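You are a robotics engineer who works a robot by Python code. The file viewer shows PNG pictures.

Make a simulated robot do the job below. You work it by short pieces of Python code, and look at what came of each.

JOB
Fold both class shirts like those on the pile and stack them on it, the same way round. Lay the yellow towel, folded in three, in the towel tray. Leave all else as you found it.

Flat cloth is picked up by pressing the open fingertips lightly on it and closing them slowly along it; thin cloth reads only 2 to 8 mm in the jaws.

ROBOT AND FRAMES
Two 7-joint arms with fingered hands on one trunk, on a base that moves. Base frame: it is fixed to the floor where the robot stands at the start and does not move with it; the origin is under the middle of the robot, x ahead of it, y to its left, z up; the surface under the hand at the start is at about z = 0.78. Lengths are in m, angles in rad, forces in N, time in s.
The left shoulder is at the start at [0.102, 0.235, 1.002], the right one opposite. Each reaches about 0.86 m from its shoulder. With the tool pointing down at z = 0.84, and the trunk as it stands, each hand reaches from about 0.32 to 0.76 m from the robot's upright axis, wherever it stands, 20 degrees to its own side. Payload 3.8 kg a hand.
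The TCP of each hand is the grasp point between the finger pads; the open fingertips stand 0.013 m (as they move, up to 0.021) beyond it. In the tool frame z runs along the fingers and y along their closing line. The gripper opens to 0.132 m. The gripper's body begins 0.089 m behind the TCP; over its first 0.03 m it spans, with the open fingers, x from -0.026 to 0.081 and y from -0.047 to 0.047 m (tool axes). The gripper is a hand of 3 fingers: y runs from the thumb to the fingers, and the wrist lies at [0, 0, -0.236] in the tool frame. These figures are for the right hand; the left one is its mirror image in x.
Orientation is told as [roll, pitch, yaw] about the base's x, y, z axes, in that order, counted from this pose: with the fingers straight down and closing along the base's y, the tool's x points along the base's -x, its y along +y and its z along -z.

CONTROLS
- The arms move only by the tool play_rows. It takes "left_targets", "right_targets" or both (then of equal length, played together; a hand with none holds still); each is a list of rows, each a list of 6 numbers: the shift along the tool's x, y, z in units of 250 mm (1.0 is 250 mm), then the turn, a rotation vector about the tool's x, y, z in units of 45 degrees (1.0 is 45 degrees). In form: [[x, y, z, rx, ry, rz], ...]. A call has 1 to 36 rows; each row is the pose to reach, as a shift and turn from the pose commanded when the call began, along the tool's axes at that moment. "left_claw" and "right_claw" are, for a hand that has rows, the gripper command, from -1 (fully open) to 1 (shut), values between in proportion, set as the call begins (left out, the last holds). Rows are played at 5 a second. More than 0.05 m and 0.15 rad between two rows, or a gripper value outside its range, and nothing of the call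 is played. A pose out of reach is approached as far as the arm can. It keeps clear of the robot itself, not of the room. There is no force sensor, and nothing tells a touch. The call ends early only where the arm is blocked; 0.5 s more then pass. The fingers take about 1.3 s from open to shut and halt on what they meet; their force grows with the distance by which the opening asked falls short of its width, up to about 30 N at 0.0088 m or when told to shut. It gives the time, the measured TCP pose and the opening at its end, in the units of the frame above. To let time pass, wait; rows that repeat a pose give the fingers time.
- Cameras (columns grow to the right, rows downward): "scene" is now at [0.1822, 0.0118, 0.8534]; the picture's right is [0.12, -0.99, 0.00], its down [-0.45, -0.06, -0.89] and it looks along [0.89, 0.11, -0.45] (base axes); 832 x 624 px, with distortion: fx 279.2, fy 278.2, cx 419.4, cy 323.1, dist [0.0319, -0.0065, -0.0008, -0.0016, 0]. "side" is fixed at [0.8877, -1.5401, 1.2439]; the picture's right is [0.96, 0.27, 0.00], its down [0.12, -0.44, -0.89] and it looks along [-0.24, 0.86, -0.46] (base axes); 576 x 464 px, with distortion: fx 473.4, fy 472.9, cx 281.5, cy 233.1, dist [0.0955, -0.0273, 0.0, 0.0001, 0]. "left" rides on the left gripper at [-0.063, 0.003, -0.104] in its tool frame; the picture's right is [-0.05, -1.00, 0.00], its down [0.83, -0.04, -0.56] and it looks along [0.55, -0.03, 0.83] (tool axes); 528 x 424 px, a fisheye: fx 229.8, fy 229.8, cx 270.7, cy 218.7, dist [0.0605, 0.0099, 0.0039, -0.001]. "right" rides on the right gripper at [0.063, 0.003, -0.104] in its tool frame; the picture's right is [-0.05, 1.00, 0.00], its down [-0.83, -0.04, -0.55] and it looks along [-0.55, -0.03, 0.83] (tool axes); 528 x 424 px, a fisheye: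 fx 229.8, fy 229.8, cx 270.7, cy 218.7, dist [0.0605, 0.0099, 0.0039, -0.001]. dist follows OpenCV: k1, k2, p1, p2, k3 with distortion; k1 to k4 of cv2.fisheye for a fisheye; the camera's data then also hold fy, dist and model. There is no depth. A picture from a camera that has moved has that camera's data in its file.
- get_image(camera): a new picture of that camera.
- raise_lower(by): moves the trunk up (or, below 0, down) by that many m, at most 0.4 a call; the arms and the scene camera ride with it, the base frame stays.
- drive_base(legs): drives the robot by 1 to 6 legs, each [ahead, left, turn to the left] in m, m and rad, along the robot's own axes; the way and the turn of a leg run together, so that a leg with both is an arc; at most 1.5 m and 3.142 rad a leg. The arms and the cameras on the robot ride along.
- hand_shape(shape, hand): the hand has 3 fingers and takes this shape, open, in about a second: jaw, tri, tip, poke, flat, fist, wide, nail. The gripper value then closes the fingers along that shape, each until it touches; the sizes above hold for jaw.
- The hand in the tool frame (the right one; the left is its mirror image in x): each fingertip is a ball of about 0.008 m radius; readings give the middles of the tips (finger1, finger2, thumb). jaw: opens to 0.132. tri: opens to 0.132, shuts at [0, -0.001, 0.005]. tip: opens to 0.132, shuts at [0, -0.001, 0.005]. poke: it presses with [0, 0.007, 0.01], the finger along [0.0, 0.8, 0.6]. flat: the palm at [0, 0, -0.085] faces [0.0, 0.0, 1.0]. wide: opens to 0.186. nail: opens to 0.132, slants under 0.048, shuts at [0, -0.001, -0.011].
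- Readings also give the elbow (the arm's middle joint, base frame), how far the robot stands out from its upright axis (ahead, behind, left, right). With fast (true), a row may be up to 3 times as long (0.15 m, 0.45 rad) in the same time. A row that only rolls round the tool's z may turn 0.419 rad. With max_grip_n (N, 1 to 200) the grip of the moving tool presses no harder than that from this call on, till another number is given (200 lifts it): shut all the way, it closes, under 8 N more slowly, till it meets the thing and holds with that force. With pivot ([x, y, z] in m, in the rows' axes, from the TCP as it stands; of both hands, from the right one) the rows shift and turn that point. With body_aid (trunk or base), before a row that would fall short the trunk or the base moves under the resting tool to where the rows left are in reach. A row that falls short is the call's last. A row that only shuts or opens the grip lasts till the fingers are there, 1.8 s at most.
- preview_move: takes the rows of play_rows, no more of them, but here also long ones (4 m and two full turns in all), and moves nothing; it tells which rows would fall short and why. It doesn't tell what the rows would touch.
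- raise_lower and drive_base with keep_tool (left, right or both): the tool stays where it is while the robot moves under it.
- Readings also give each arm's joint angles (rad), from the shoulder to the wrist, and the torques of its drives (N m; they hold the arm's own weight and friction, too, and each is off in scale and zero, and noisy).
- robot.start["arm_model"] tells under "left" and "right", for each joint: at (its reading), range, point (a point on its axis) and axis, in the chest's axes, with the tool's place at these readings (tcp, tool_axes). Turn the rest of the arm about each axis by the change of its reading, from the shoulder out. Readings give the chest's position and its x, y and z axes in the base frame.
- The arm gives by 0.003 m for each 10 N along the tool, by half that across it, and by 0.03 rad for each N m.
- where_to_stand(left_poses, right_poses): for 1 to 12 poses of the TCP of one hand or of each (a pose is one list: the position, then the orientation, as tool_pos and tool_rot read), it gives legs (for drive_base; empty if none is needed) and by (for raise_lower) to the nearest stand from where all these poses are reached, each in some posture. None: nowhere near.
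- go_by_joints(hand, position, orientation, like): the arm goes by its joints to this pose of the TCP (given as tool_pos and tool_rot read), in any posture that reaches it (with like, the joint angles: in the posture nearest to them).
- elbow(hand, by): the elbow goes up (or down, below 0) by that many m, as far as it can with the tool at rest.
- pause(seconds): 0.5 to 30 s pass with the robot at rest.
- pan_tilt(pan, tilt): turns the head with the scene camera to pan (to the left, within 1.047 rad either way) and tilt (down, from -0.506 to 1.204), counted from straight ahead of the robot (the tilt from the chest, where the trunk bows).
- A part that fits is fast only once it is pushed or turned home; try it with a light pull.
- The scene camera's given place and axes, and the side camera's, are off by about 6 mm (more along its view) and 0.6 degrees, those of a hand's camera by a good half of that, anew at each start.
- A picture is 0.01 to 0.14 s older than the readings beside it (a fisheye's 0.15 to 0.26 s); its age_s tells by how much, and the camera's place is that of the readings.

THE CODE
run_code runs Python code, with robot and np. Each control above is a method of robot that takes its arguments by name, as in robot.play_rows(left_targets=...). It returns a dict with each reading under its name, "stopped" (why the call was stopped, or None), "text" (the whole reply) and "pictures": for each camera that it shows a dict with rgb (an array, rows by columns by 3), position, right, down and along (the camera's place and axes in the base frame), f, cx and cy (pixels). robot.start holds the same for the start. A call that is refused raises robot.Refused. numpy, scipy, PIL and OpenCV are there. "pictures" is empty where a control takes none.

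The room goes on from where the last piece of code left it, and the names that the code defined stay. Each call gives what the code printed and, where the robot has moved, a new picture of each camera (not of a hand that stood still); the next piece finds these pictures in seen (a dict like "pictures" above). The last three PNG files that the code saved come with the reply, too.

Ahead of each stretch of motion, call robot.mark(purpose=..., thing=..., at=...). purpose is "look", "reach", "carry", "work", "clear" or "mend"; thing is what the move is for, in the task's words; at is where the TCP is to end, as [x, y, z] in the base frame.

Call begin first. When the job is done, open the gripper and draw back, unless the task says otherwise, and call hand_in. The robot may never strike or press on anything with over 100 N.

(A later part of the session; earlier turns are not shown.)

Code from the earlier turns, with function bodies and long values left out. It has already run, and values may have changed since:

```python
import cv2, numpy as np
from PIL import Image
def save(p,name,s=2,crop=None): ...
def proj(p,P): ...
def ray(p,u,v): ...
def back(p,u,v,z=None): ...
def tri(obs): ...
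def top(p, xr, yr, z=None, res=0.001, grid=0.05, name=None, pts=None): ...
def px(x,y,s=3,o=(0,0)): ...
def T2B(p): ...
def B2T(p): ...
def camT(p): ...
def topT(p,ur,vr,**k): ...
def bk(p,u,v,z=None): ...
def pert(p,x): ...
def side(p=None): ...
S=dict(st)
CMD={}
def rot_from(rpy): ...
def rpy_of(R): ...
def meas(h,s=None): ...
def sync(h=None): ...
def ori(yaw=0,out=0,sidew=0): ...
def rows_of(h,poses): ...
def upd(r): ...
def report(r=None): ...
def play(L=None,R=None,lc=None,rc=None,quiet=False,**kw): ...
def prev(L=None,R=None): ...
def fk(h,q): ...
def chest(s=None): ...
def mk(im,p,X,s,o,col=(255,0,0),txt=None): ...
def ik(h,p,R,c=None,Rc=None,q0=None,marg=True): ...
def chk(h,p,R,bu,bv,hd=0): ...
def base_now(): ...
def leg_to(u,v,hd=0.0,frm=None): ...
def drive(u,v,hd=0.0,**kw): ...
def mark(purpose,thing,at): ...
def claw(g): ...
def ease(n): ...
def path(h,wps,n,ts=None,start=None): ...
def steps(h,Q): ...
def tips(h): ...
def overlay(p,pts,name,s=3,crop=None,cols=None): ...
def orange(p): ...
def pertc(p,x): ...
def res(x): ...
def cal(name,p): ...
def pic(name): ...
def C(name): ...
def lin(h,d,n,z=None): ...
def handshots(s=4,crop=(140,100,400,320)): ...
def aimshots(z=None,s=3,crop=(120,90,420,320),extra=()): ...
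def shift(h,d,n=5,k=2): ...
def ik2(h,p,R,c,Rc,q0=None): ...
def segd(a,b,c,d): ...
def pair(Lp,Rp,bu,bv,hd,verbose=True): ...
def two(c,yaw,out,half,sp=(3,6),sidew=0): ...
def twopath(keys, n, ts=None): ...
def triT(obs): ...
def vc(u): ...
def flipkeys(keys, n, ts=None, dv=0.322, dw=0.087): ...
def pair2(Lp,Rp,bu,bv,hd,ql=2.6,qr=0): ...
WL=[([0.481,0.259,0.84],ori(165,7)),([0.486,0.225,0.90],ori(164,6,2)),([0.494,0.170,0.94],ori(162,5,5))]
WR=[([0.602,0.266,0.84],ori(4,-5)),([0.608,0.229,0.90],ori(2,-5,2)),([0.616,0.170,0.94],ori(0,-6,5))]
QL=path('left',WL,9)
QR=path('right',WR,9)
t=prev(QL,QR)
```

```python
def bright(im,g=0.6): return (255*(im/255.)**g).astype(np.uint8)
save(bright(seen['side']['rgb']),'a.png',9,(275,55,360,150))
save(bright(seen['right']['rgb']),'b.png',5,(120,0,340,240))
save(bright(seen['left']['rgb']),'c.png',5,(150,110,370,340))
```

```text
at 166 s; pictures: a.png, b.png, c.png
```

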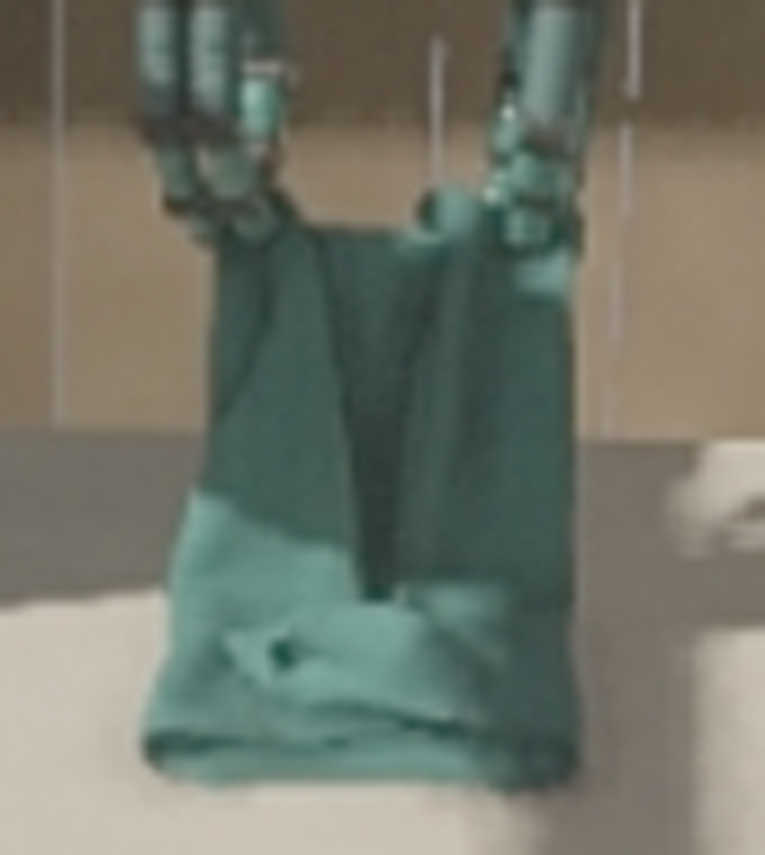

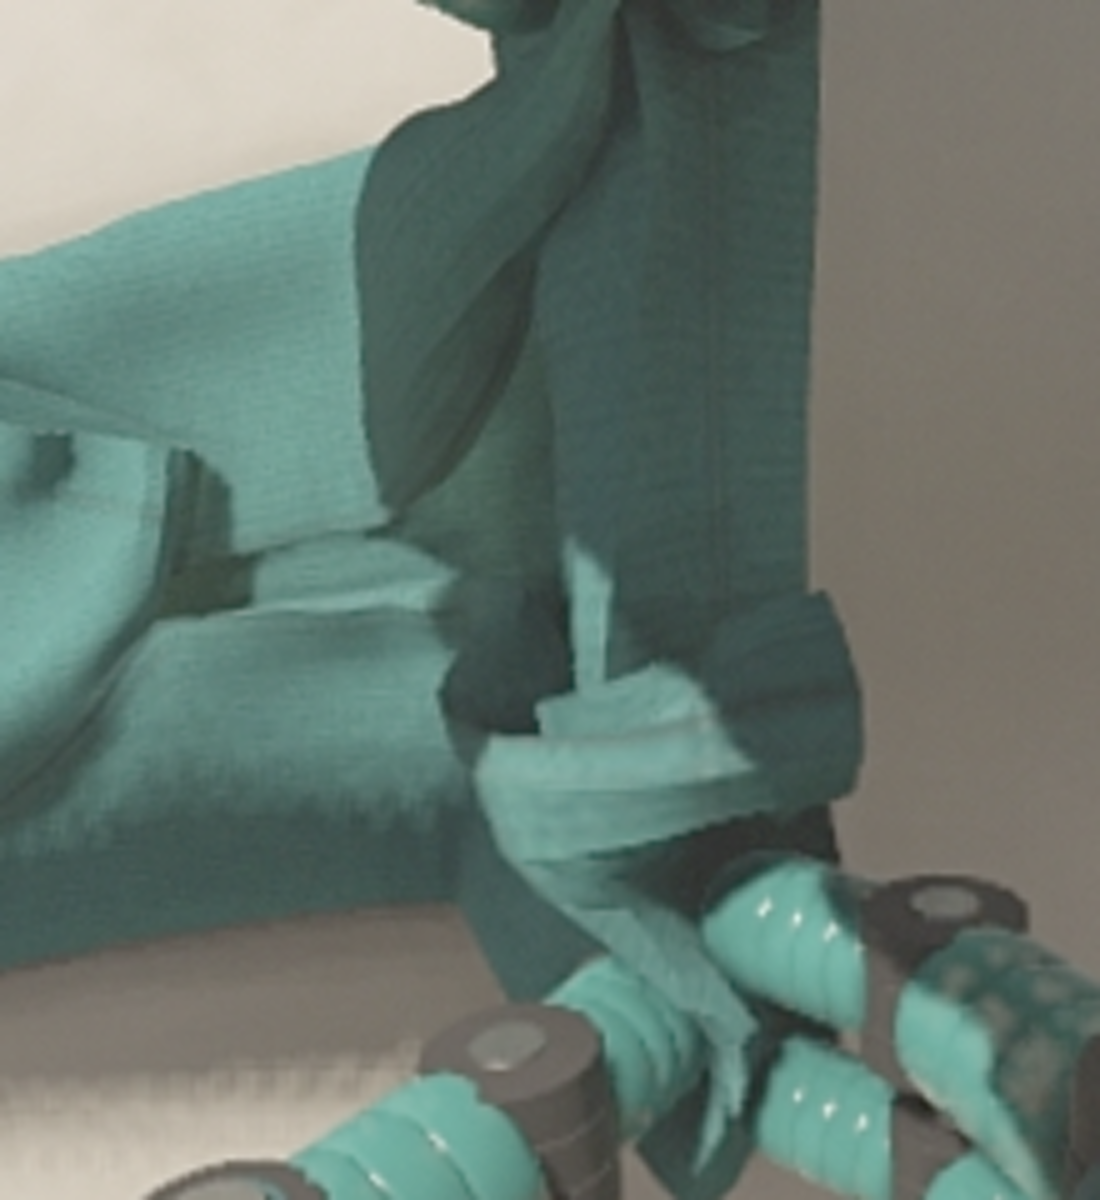

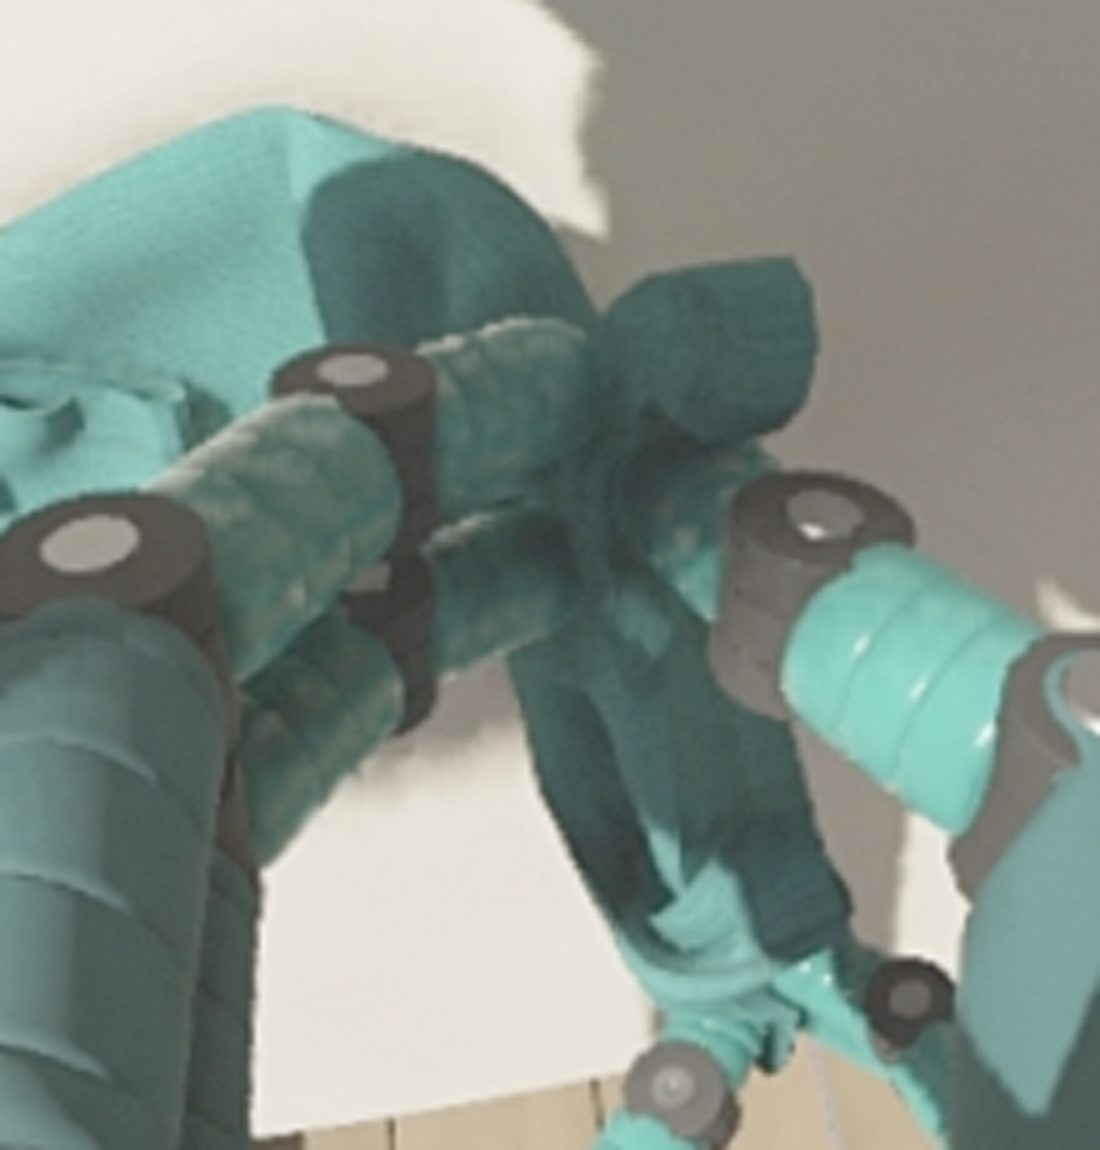

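```python
mark('work','teal class shirt',[0.49,0.02,0.94])
drive(0.115,-0.035,np.radians(15))
print(CMD['left'][0],CMD['right'][0])
WL=[([0.500,-0.03,0.897],ori(172,4,12)),([0.506,-0.071,0.834],ori(174,3,20))]
WR=[([0.621,-0.018,0.897],ori(6,-7,12)),([0.627,-0.061,0.834],ori(4,-8,20))]
QL=path('left',WL,9);QR=path('right',WR,9)
t=prev(QL,QR);print(t)
if t.startswith('every'):
    mark('work','teal class shirt',QL[-1][0])
    r=play(QL,QR)
    topT(pic('scene'),(0.4,0.8),(-0.2,0.25),res=0.0005,z=0.795,name='t1.png');
```

```text
base [ 0.1152 -0.0381  0.2656] stopped None
[0.49068582 0.0130962  0.9382    ] [0.61005554 0.03560105 0.9388    ]
every row is in reach
left fingertips at the last pose, as now bent (base frame): [[0.499, 0.006, 0.827], [0.523, 0.006, 0.828], [0.51, 0.024, 0.834]]
right fingertips at the last pose, as now bent (base frame): [[0.614, 0.043, 0.833], [0.637, 0.051, 0.831], [0.63, 0.031, 0.827]]
left uvz [ 0.5048 -0.0697  0.8373] err mm [-1.2  1.3  3.3] angerr 0.005 gap 0.0 q [ 1.77 -0.04 -1.44  1.25 -1.8   1.75  2.86]
right uvz [ 0.6256 -0.0634  0.8332] err mm [-1.4 -2.4 -0.8] angerr 0.005 gap 0.0 q [ 1.34  1.08 -1.2   1.68  1.71 -1.14 -0.6 ]
t 171.1 stopped None
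at 171 s; pictures: scene, right, left, side, t1.png
```

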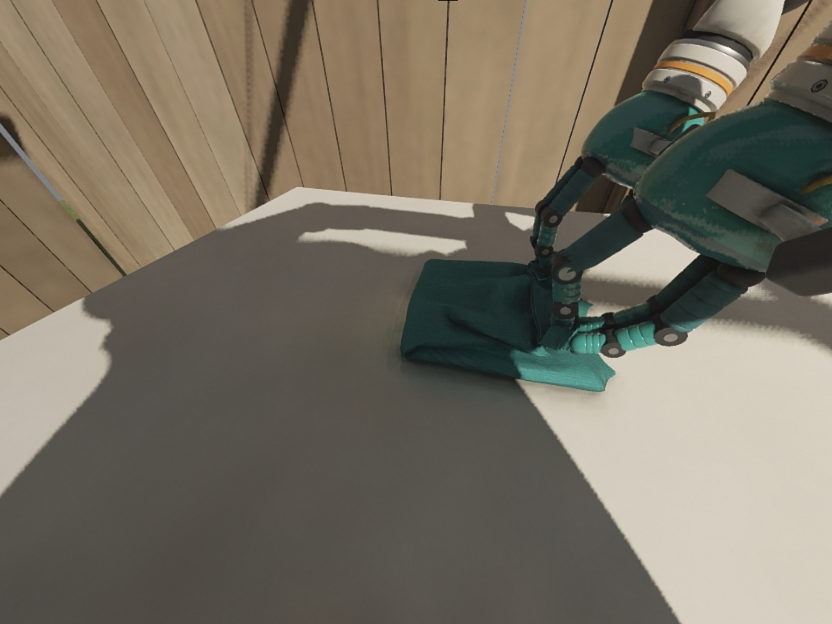

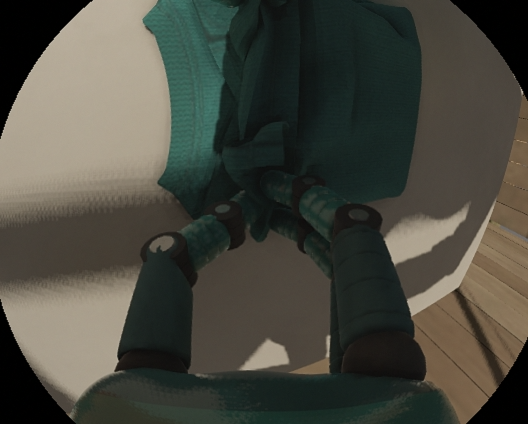

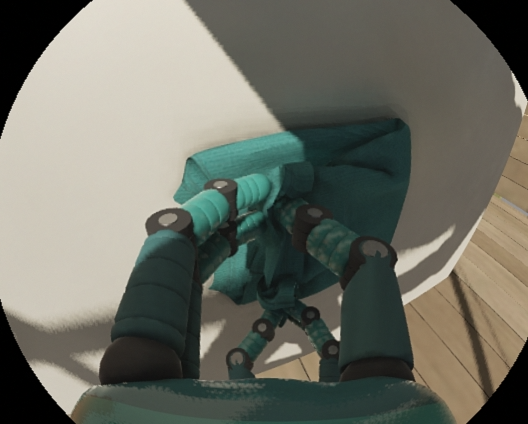

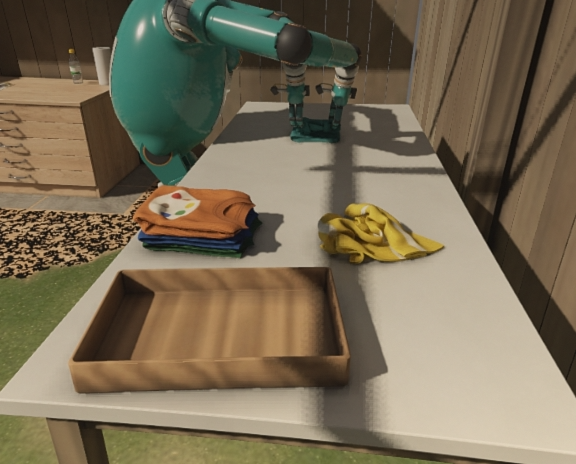

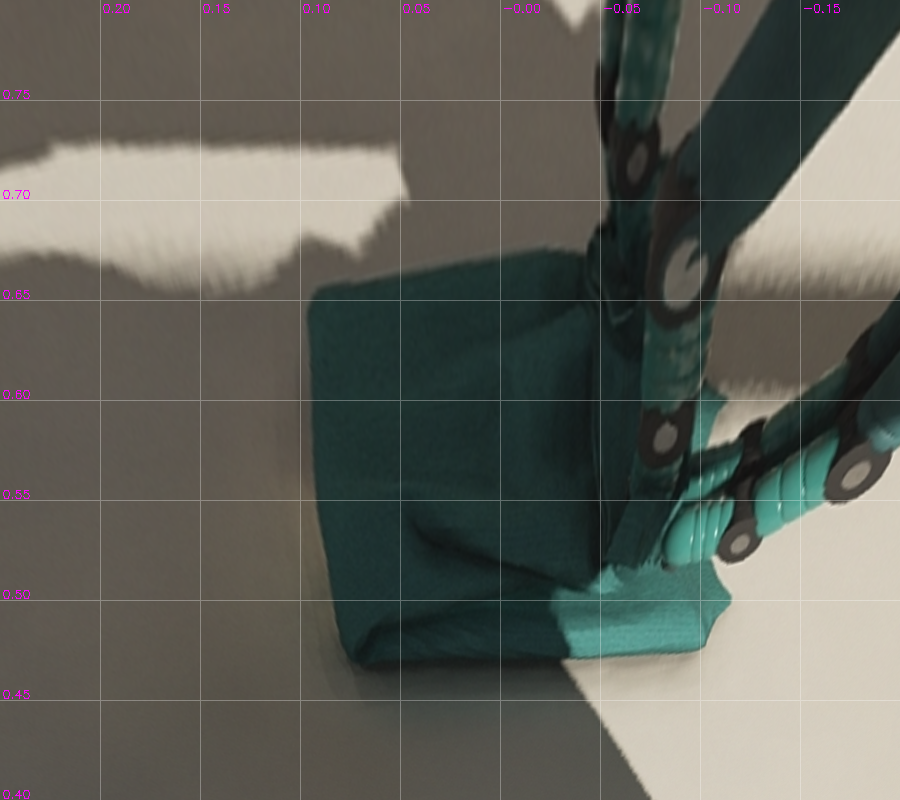

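```python
save(bright(seen['scene']['rgb']),'a.png',6,(390,230,630,410))
save(bright(seen['right']['rgb']),'b.png',4,(130,0,440,260))
save(bright(seen['left']['rgb']),'c.png',4,(160,100,430,340))
```

```text
at 171 s; pictures: a.png, b.png, c.png
```

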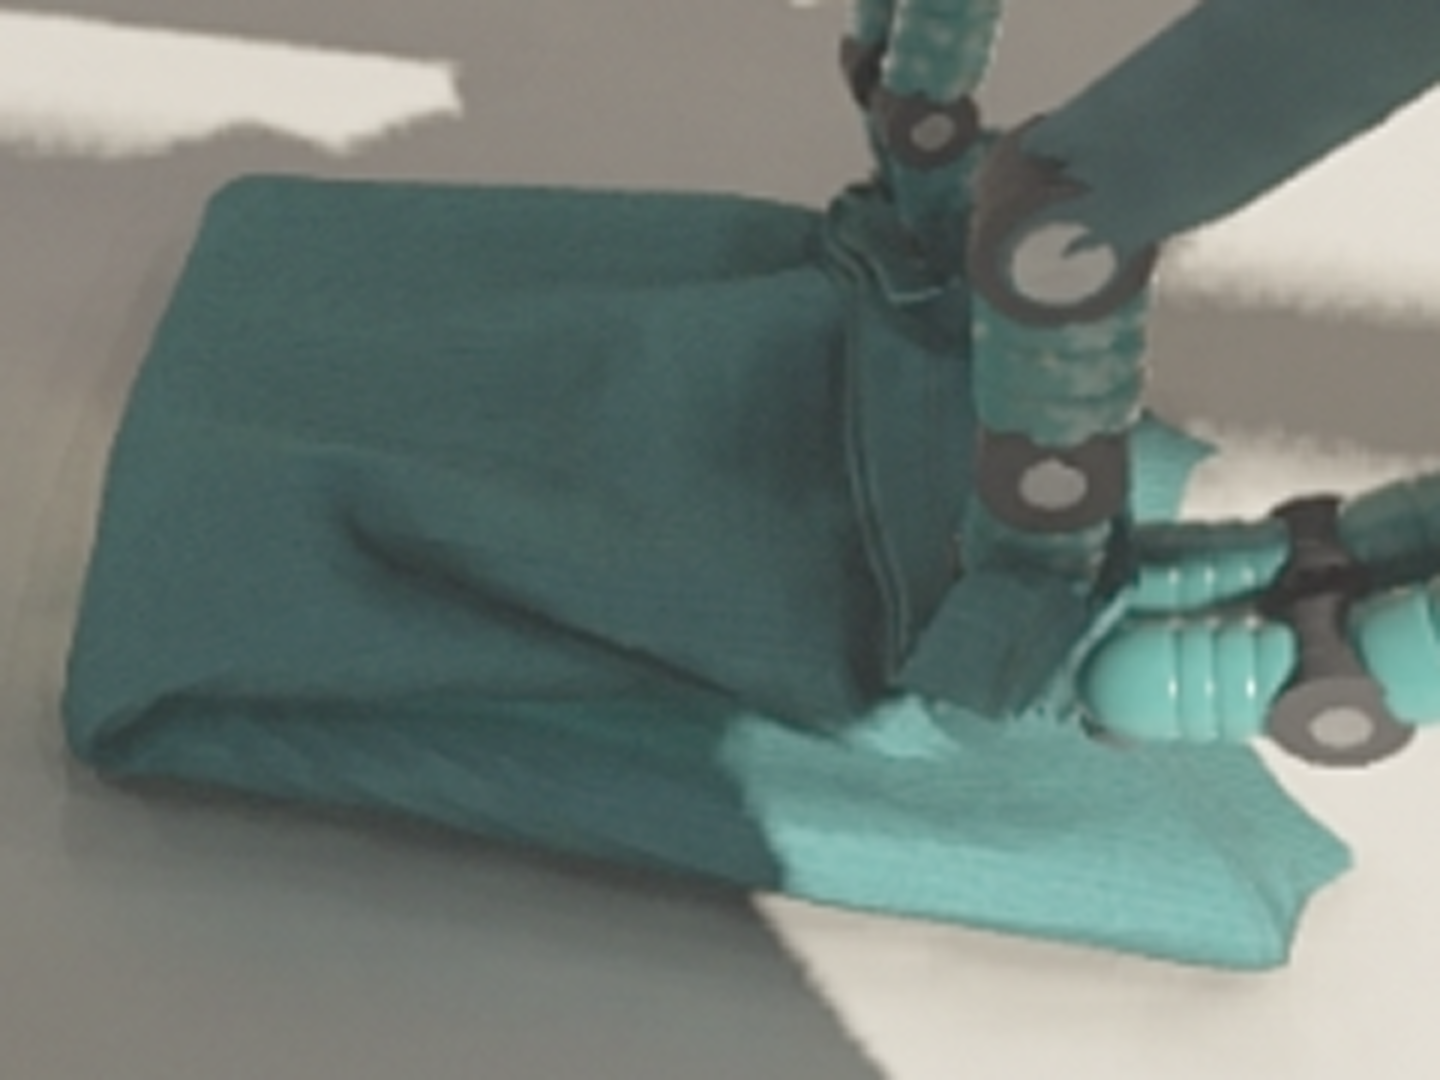

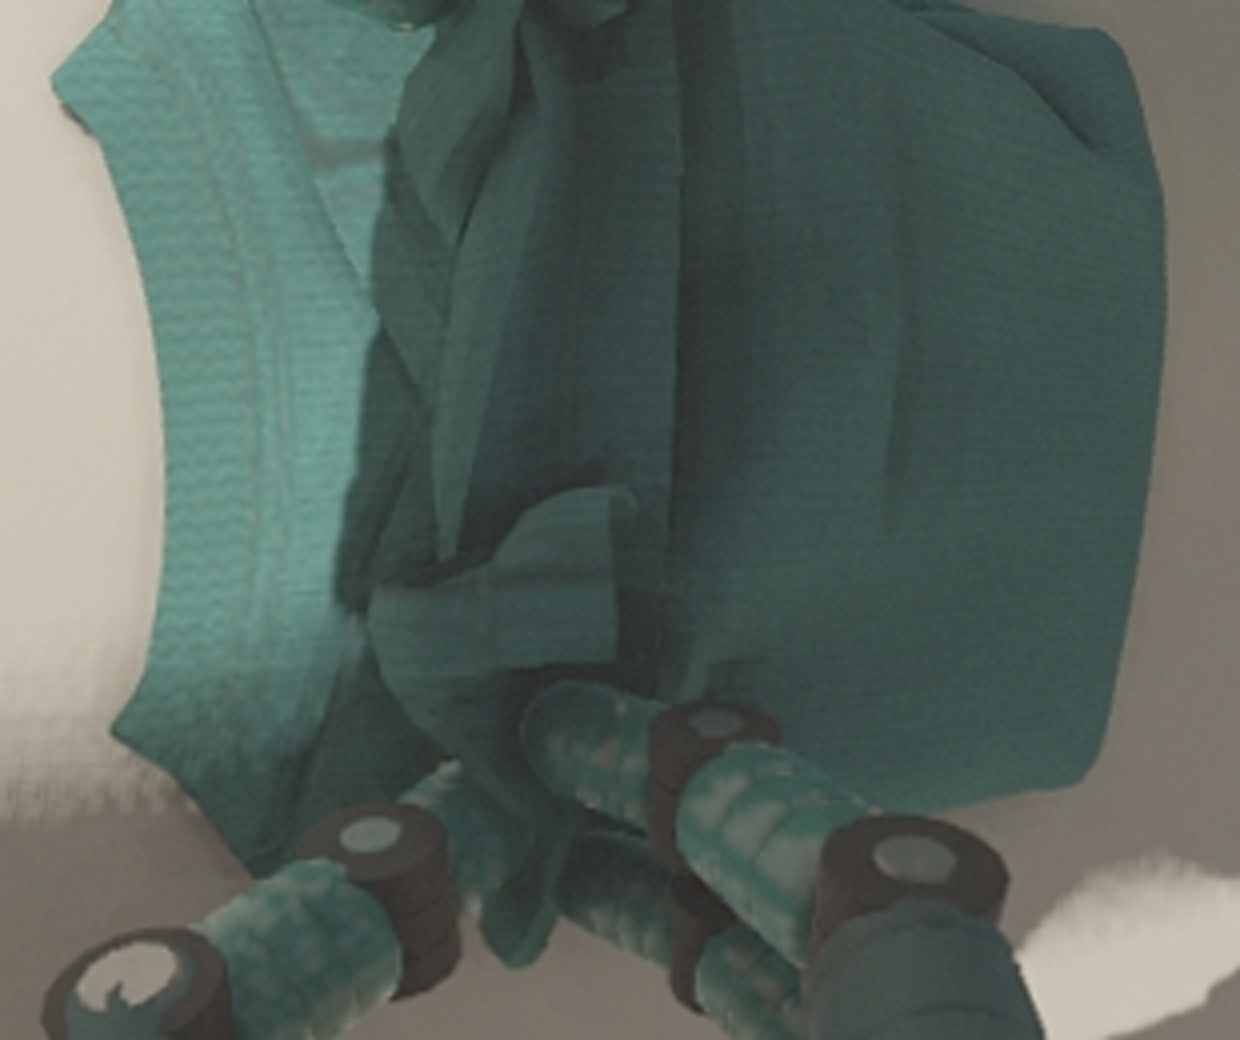

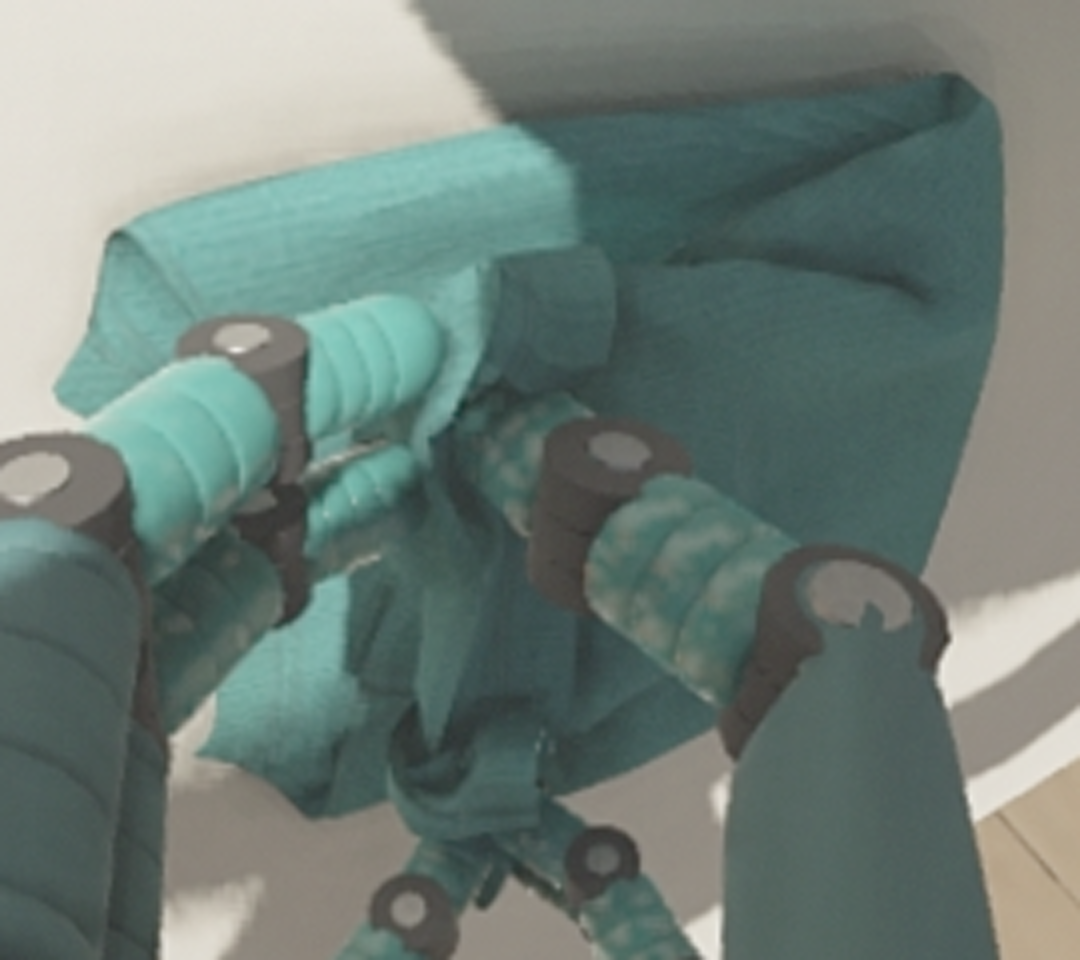

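```python
r=play(path('left',[([0.497,-0.072,0.837],ori(174,3,25))],3),path('right',[([0.622,-0.061,0.837],ori(4,-8,25))],3))
WL=[([0.497,-0.075,0.843],ori(174,3,27)),([0.497,-0.087,0.861],ori(174,3,24)),([0.495,-0.04,0.905],ori(176,5,6))]
WR=[([0.622,-0.064,0.843],ori(4,-8,27)),([0.622,-0.076,0.861],ori(4,-8,24)),([0.62,-0.03,0.905],ori(4,-6,6))]
ts=[0.25,0.55,1]
QL=path('left',WL,9,ts);QR=path('right',WR,9,ts)
t=prev(QL,QR);print(t)
if t.startswith('every'):
    mark('clear','teal class shirt',QL[-1][0])
    r=play(QL,QR,claw(0.039),claw(0.039))
    save(bright(pic('scene')['rgb']),'a.png',5,(390,230,650,410))
    a=topT(pic('left'),(0.44,0.7),(-0.16,0.14),res=0.0004,z=0.797,grid=0.02)
    b=topT(pic('right'),(0.44,0.7),(-0.16,0.14),res=0.0004,z=0.797,grid=0.02)
    Image.fromarray(bright(np.hstack([a,b]))).save('t1.png')
```

```text
left uvz [ 0.4974 -0.0721  0.8383] err mm [ 0.4 -0.1  1.3] angerr 0.003 gap 0.0 q [ 1.8  -0.11 -1.47  1.2  -1.79  1.81  2.87]
right uvz [ 0.6211 -0.0642  0.8366] err mm [-0.9 -3.2 -0.4] angerr 0.002 gap 0.0 q [ 1.28  1.13 -1.16  1.71  1.75 -1.08 -0.66]
t 172.2 stopped None
every row is in reach
left fingertips at the last pose, as now bent (base frame): [[0.484, 0.033, 0.898], [0.508, 0.035, 0.901], [0.494, 0.052, 0.902]]
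right fingertips at the last pose, as now bent (base frame): [[0.603, 0.072, 0.902], [0.626, 0.08, 0.9], [0.618, 0.06, 0.9]]
left uvz [ 0.4951 -0.0391  0.9051] err mm [0.1 0.9 0.1] angerr 0.005 gap 0.0403 q [ 1.8   0.28 -1.31  1.69 -1.72  1.65  3.01]
right uvz [ 0.6199 -0.0328  0.9056] err mm [-0.1 -2.8  0.6] angerr 0.005 gap 0.0398 q [ 1.61  0.96 -1.25  1.67  1.68 -1.44 -0.34]
t 174.4 stopped None
at 174 s; pictures: scene, right, left, side, a.png, t1.png
```

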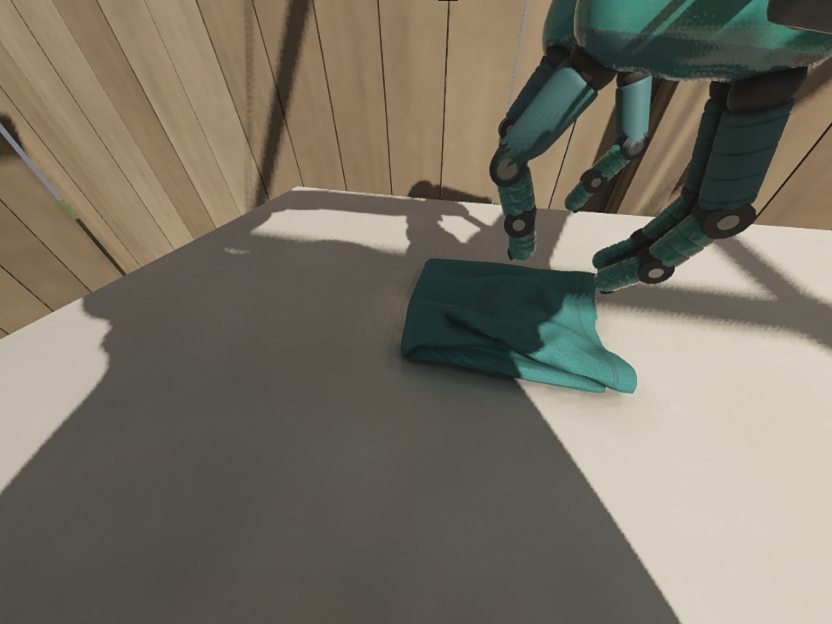

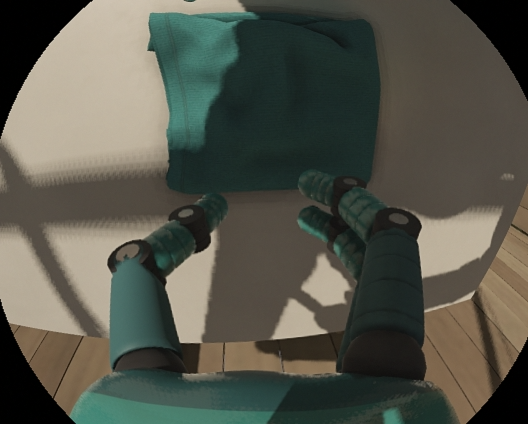

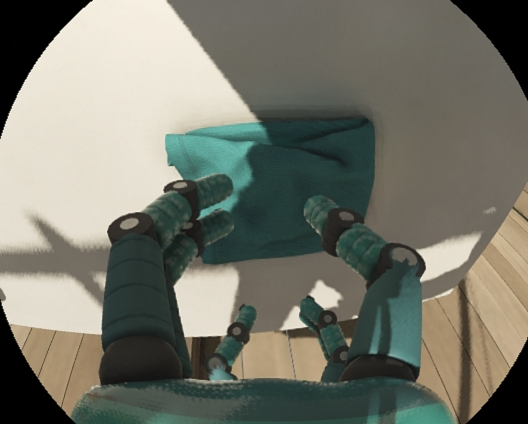

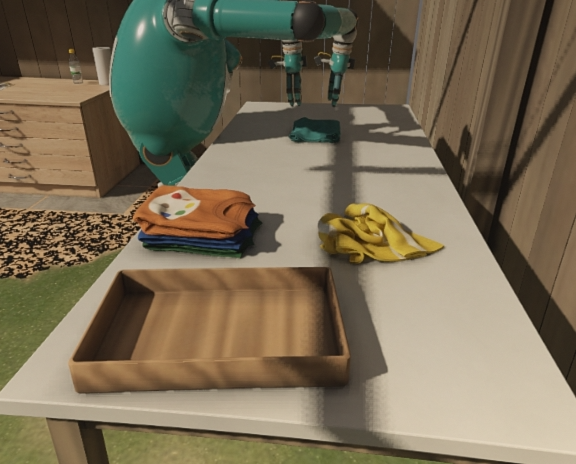

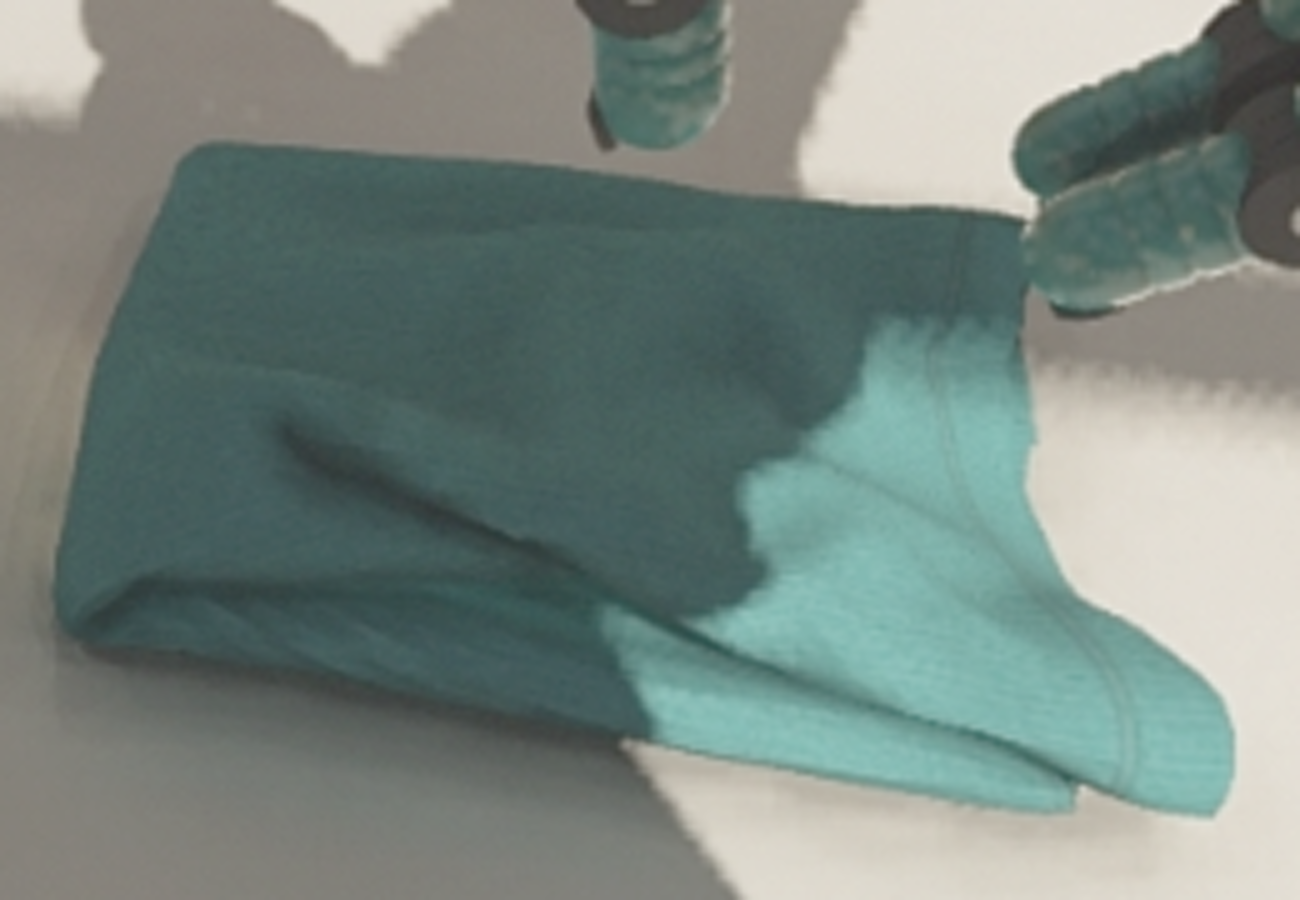

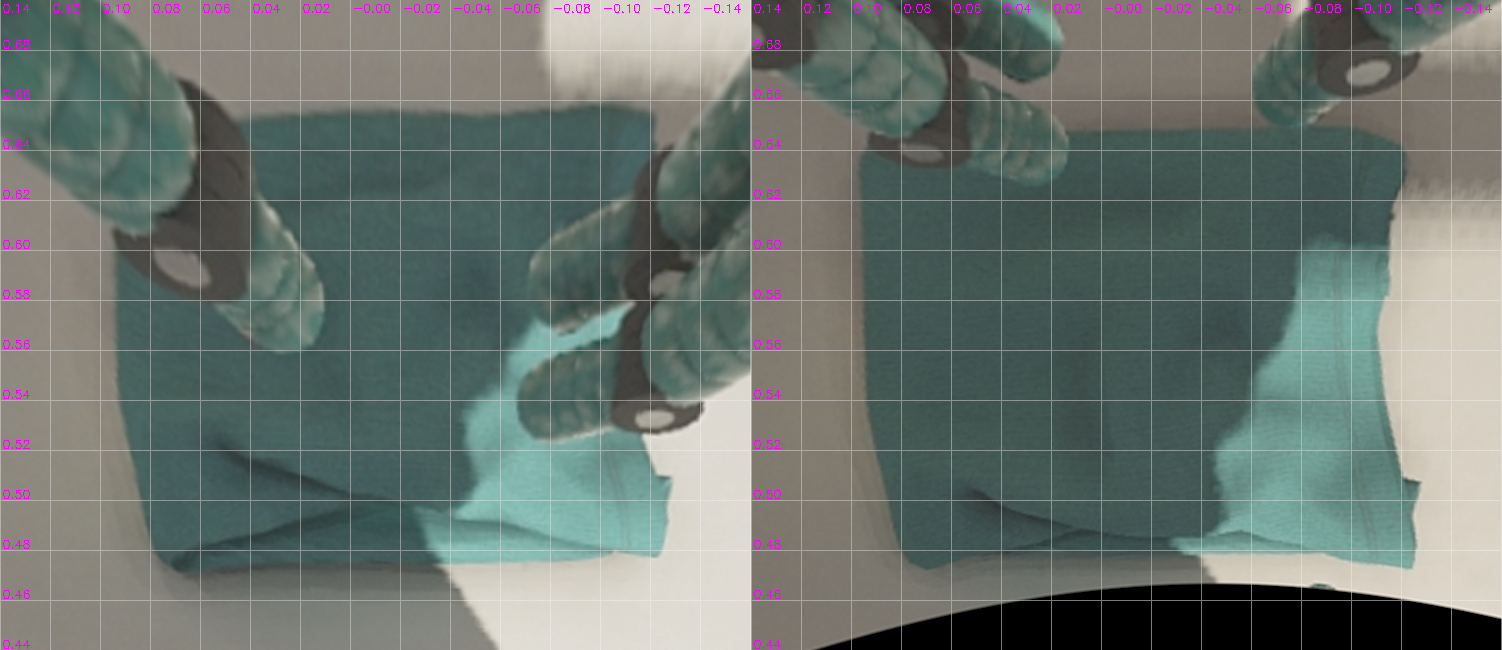

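```python
QL=path('left',[([0.496,0.04,0.885],ori(171,6,-4)),([0.498,0.0785,0.84],ori(172,6,-10))],8)
QR=path('right',[([0.617,0.052,0.885],ori(4,-6,-4)),([0.616,0.091,0.84],ori(3,-6,-10))],8)
t=prev(QL+[(np.array([0.498,0.0785,0.799]),ori(172,6,-10))],QR+[(np.array([0.616,0.091,0.799]),ori(3,-6,-10))]);print(t)
if t.startswith('every'):
    mark('reach','teal class shirt',QL[-1][0])
    r=play(QL,QR);aimshots(0.792)
    im=np.array(Image.open('hands.png'));Image.fromarray(bright(im)).save('hands.png')
```

```text
every row is in reach
left fingertips at the last pose, as now bent (base frame): [[0.468, 0.129, 0.798], [0.492, 0.13, 0.801], [0.479, 0.186, 0.792]]
right fingertips at the last pose, as now bent (base frame): [[0.576, 0.209, 0.792], [0.599, 0.214, 0.789], [0.599, 0.158, 0.801]]
left uvz [0.4987 0.0805 0.8399] err mm [ 0.7  2.  -0.1] angerr 0.006 gap 0.0403 q [ 1.47  0.75 -1.28  1.98 -1.86  1.33  2.71]
right uvz [0.6138 0.0882 0.8421] err mm [-2.2 -2.8  2.1] angerr 0.002 gap 0.0398 q [ 1.72  0.36 -1.42  1.04  1.61 -1.59 -0.32]
t 176.4 stopped None
at 176 s; pictures: scene, right, left, side, hands.png
```

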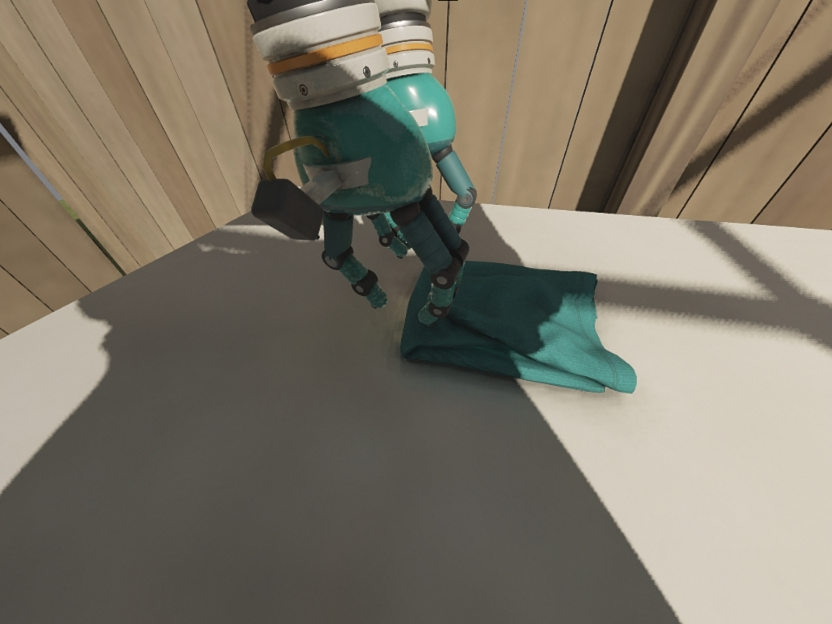

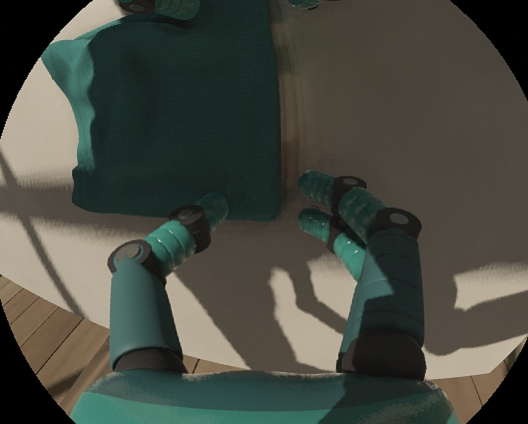

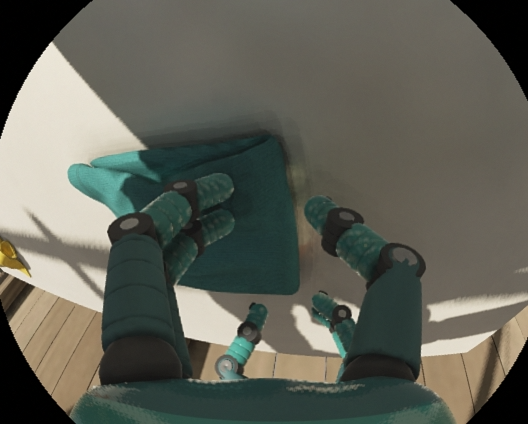

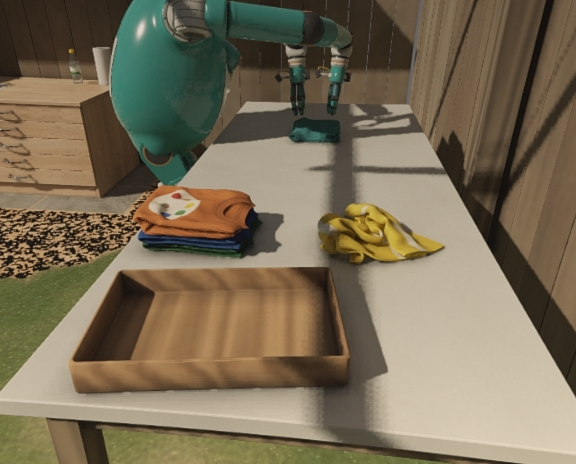

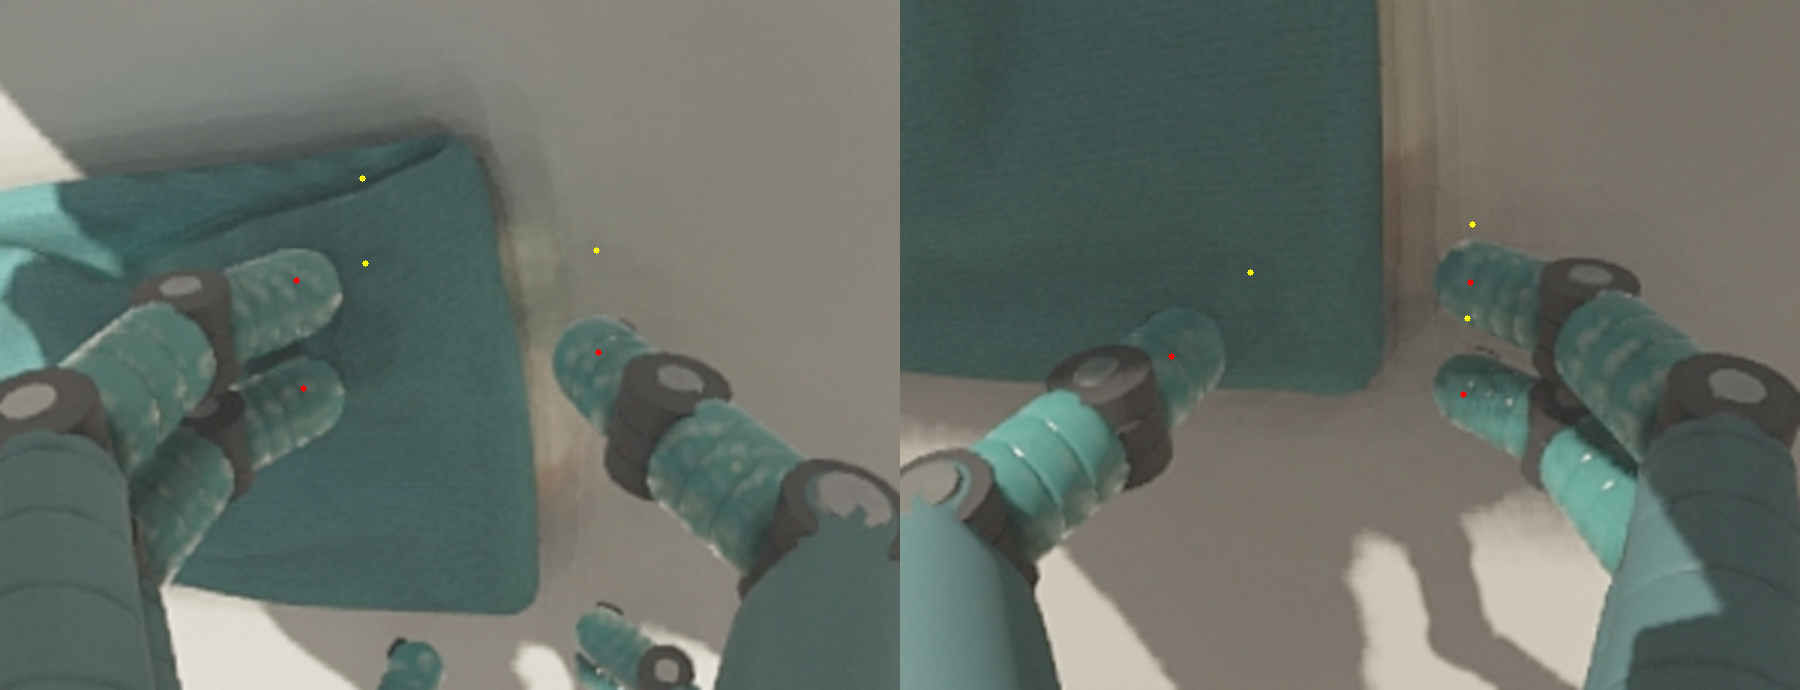

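```python
QL=path('left',[([0.501,0.0785,0.7985],ori(174,6,-10))],5);QR=path('right',[([0.621,0.093,0.799],ori(2,-5,-10))],5)
t=prev(QL,QR);print(t)
if t.startswith('every'):
    mark('reach','teal class shirt',QL[-1][0])
    r=play(QL,QR)
    mark('work','teal class shirt',[0.501,0.067,0.7985])
    r=play(shift('left',[0,-0.012,0],5,3),shift('right',[0,-0.012,0],5,3),1,1,max_grip_n=7)
    print(S['left_fingertips'],S['right_fingertips']);handshots(3)
    im=np.array(Image.open('hands.png'));Image.fromarray(bright(im)).save('hands.png')
```

```text
every row is in reach
left fingertips at the last pose, as now bent (base frame): [[0.472, 0.129, 0.798], [0.496, 0.131, 0.801], [0.48, 0.186, 0.791]]
right fingertips at the last pose, as now bent (base frame): [[0.581, 0.212, 0.791], [0.604, 0.216, 0.789], [0.603, 0.16, 0.801]]
left uvz [0.5003 0.0778 0.8006] err mm [-0.7 -0.7  2.1] angerr 0.004 gap 0.0403 q [ 1.42  0.72 -1.33  1.92 -1.92  1.27  2.72]
right uvz [0.6213 0.0905 0.7995] err mm [ 0.3 -2.5  0.5] angerr 0.006 gap 0.0398 q [ 1.67  0.3  -1.44  0.95  1.55 -1.53 -0.35]
t 177.8 stopped None
left uvz [0.4998 0.0659 0.8021] err mm [-1.2 -0.6  3.6] angerr 0.005 gap 0.0047 q [ 1.43  0.69 -1.33  1.92 -1.93  1.28  2.74]
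right uvz [0.6205 0.0779 0.8002] err mm [-0.5 -3.1  1.2] angerr 0.001 gap 0.0052 q [ 1.66  0.35 -1.44  1.01  1.55 -1.53 -0.33]
t 179.3 stopped None
[[-0.0117, 0.013, 0.0055], [0.0118, 0.0118, 0.0065], [-0.0001, -0.0144, 0.0047]] [[0.0115, 0.0096, 0.0056], [-0.0117, 0.0136, 0.0046], [-0.0004, -0.0144, 0.0044]]
at 180 s; pictures: scene, right, left, side, hands.png
```

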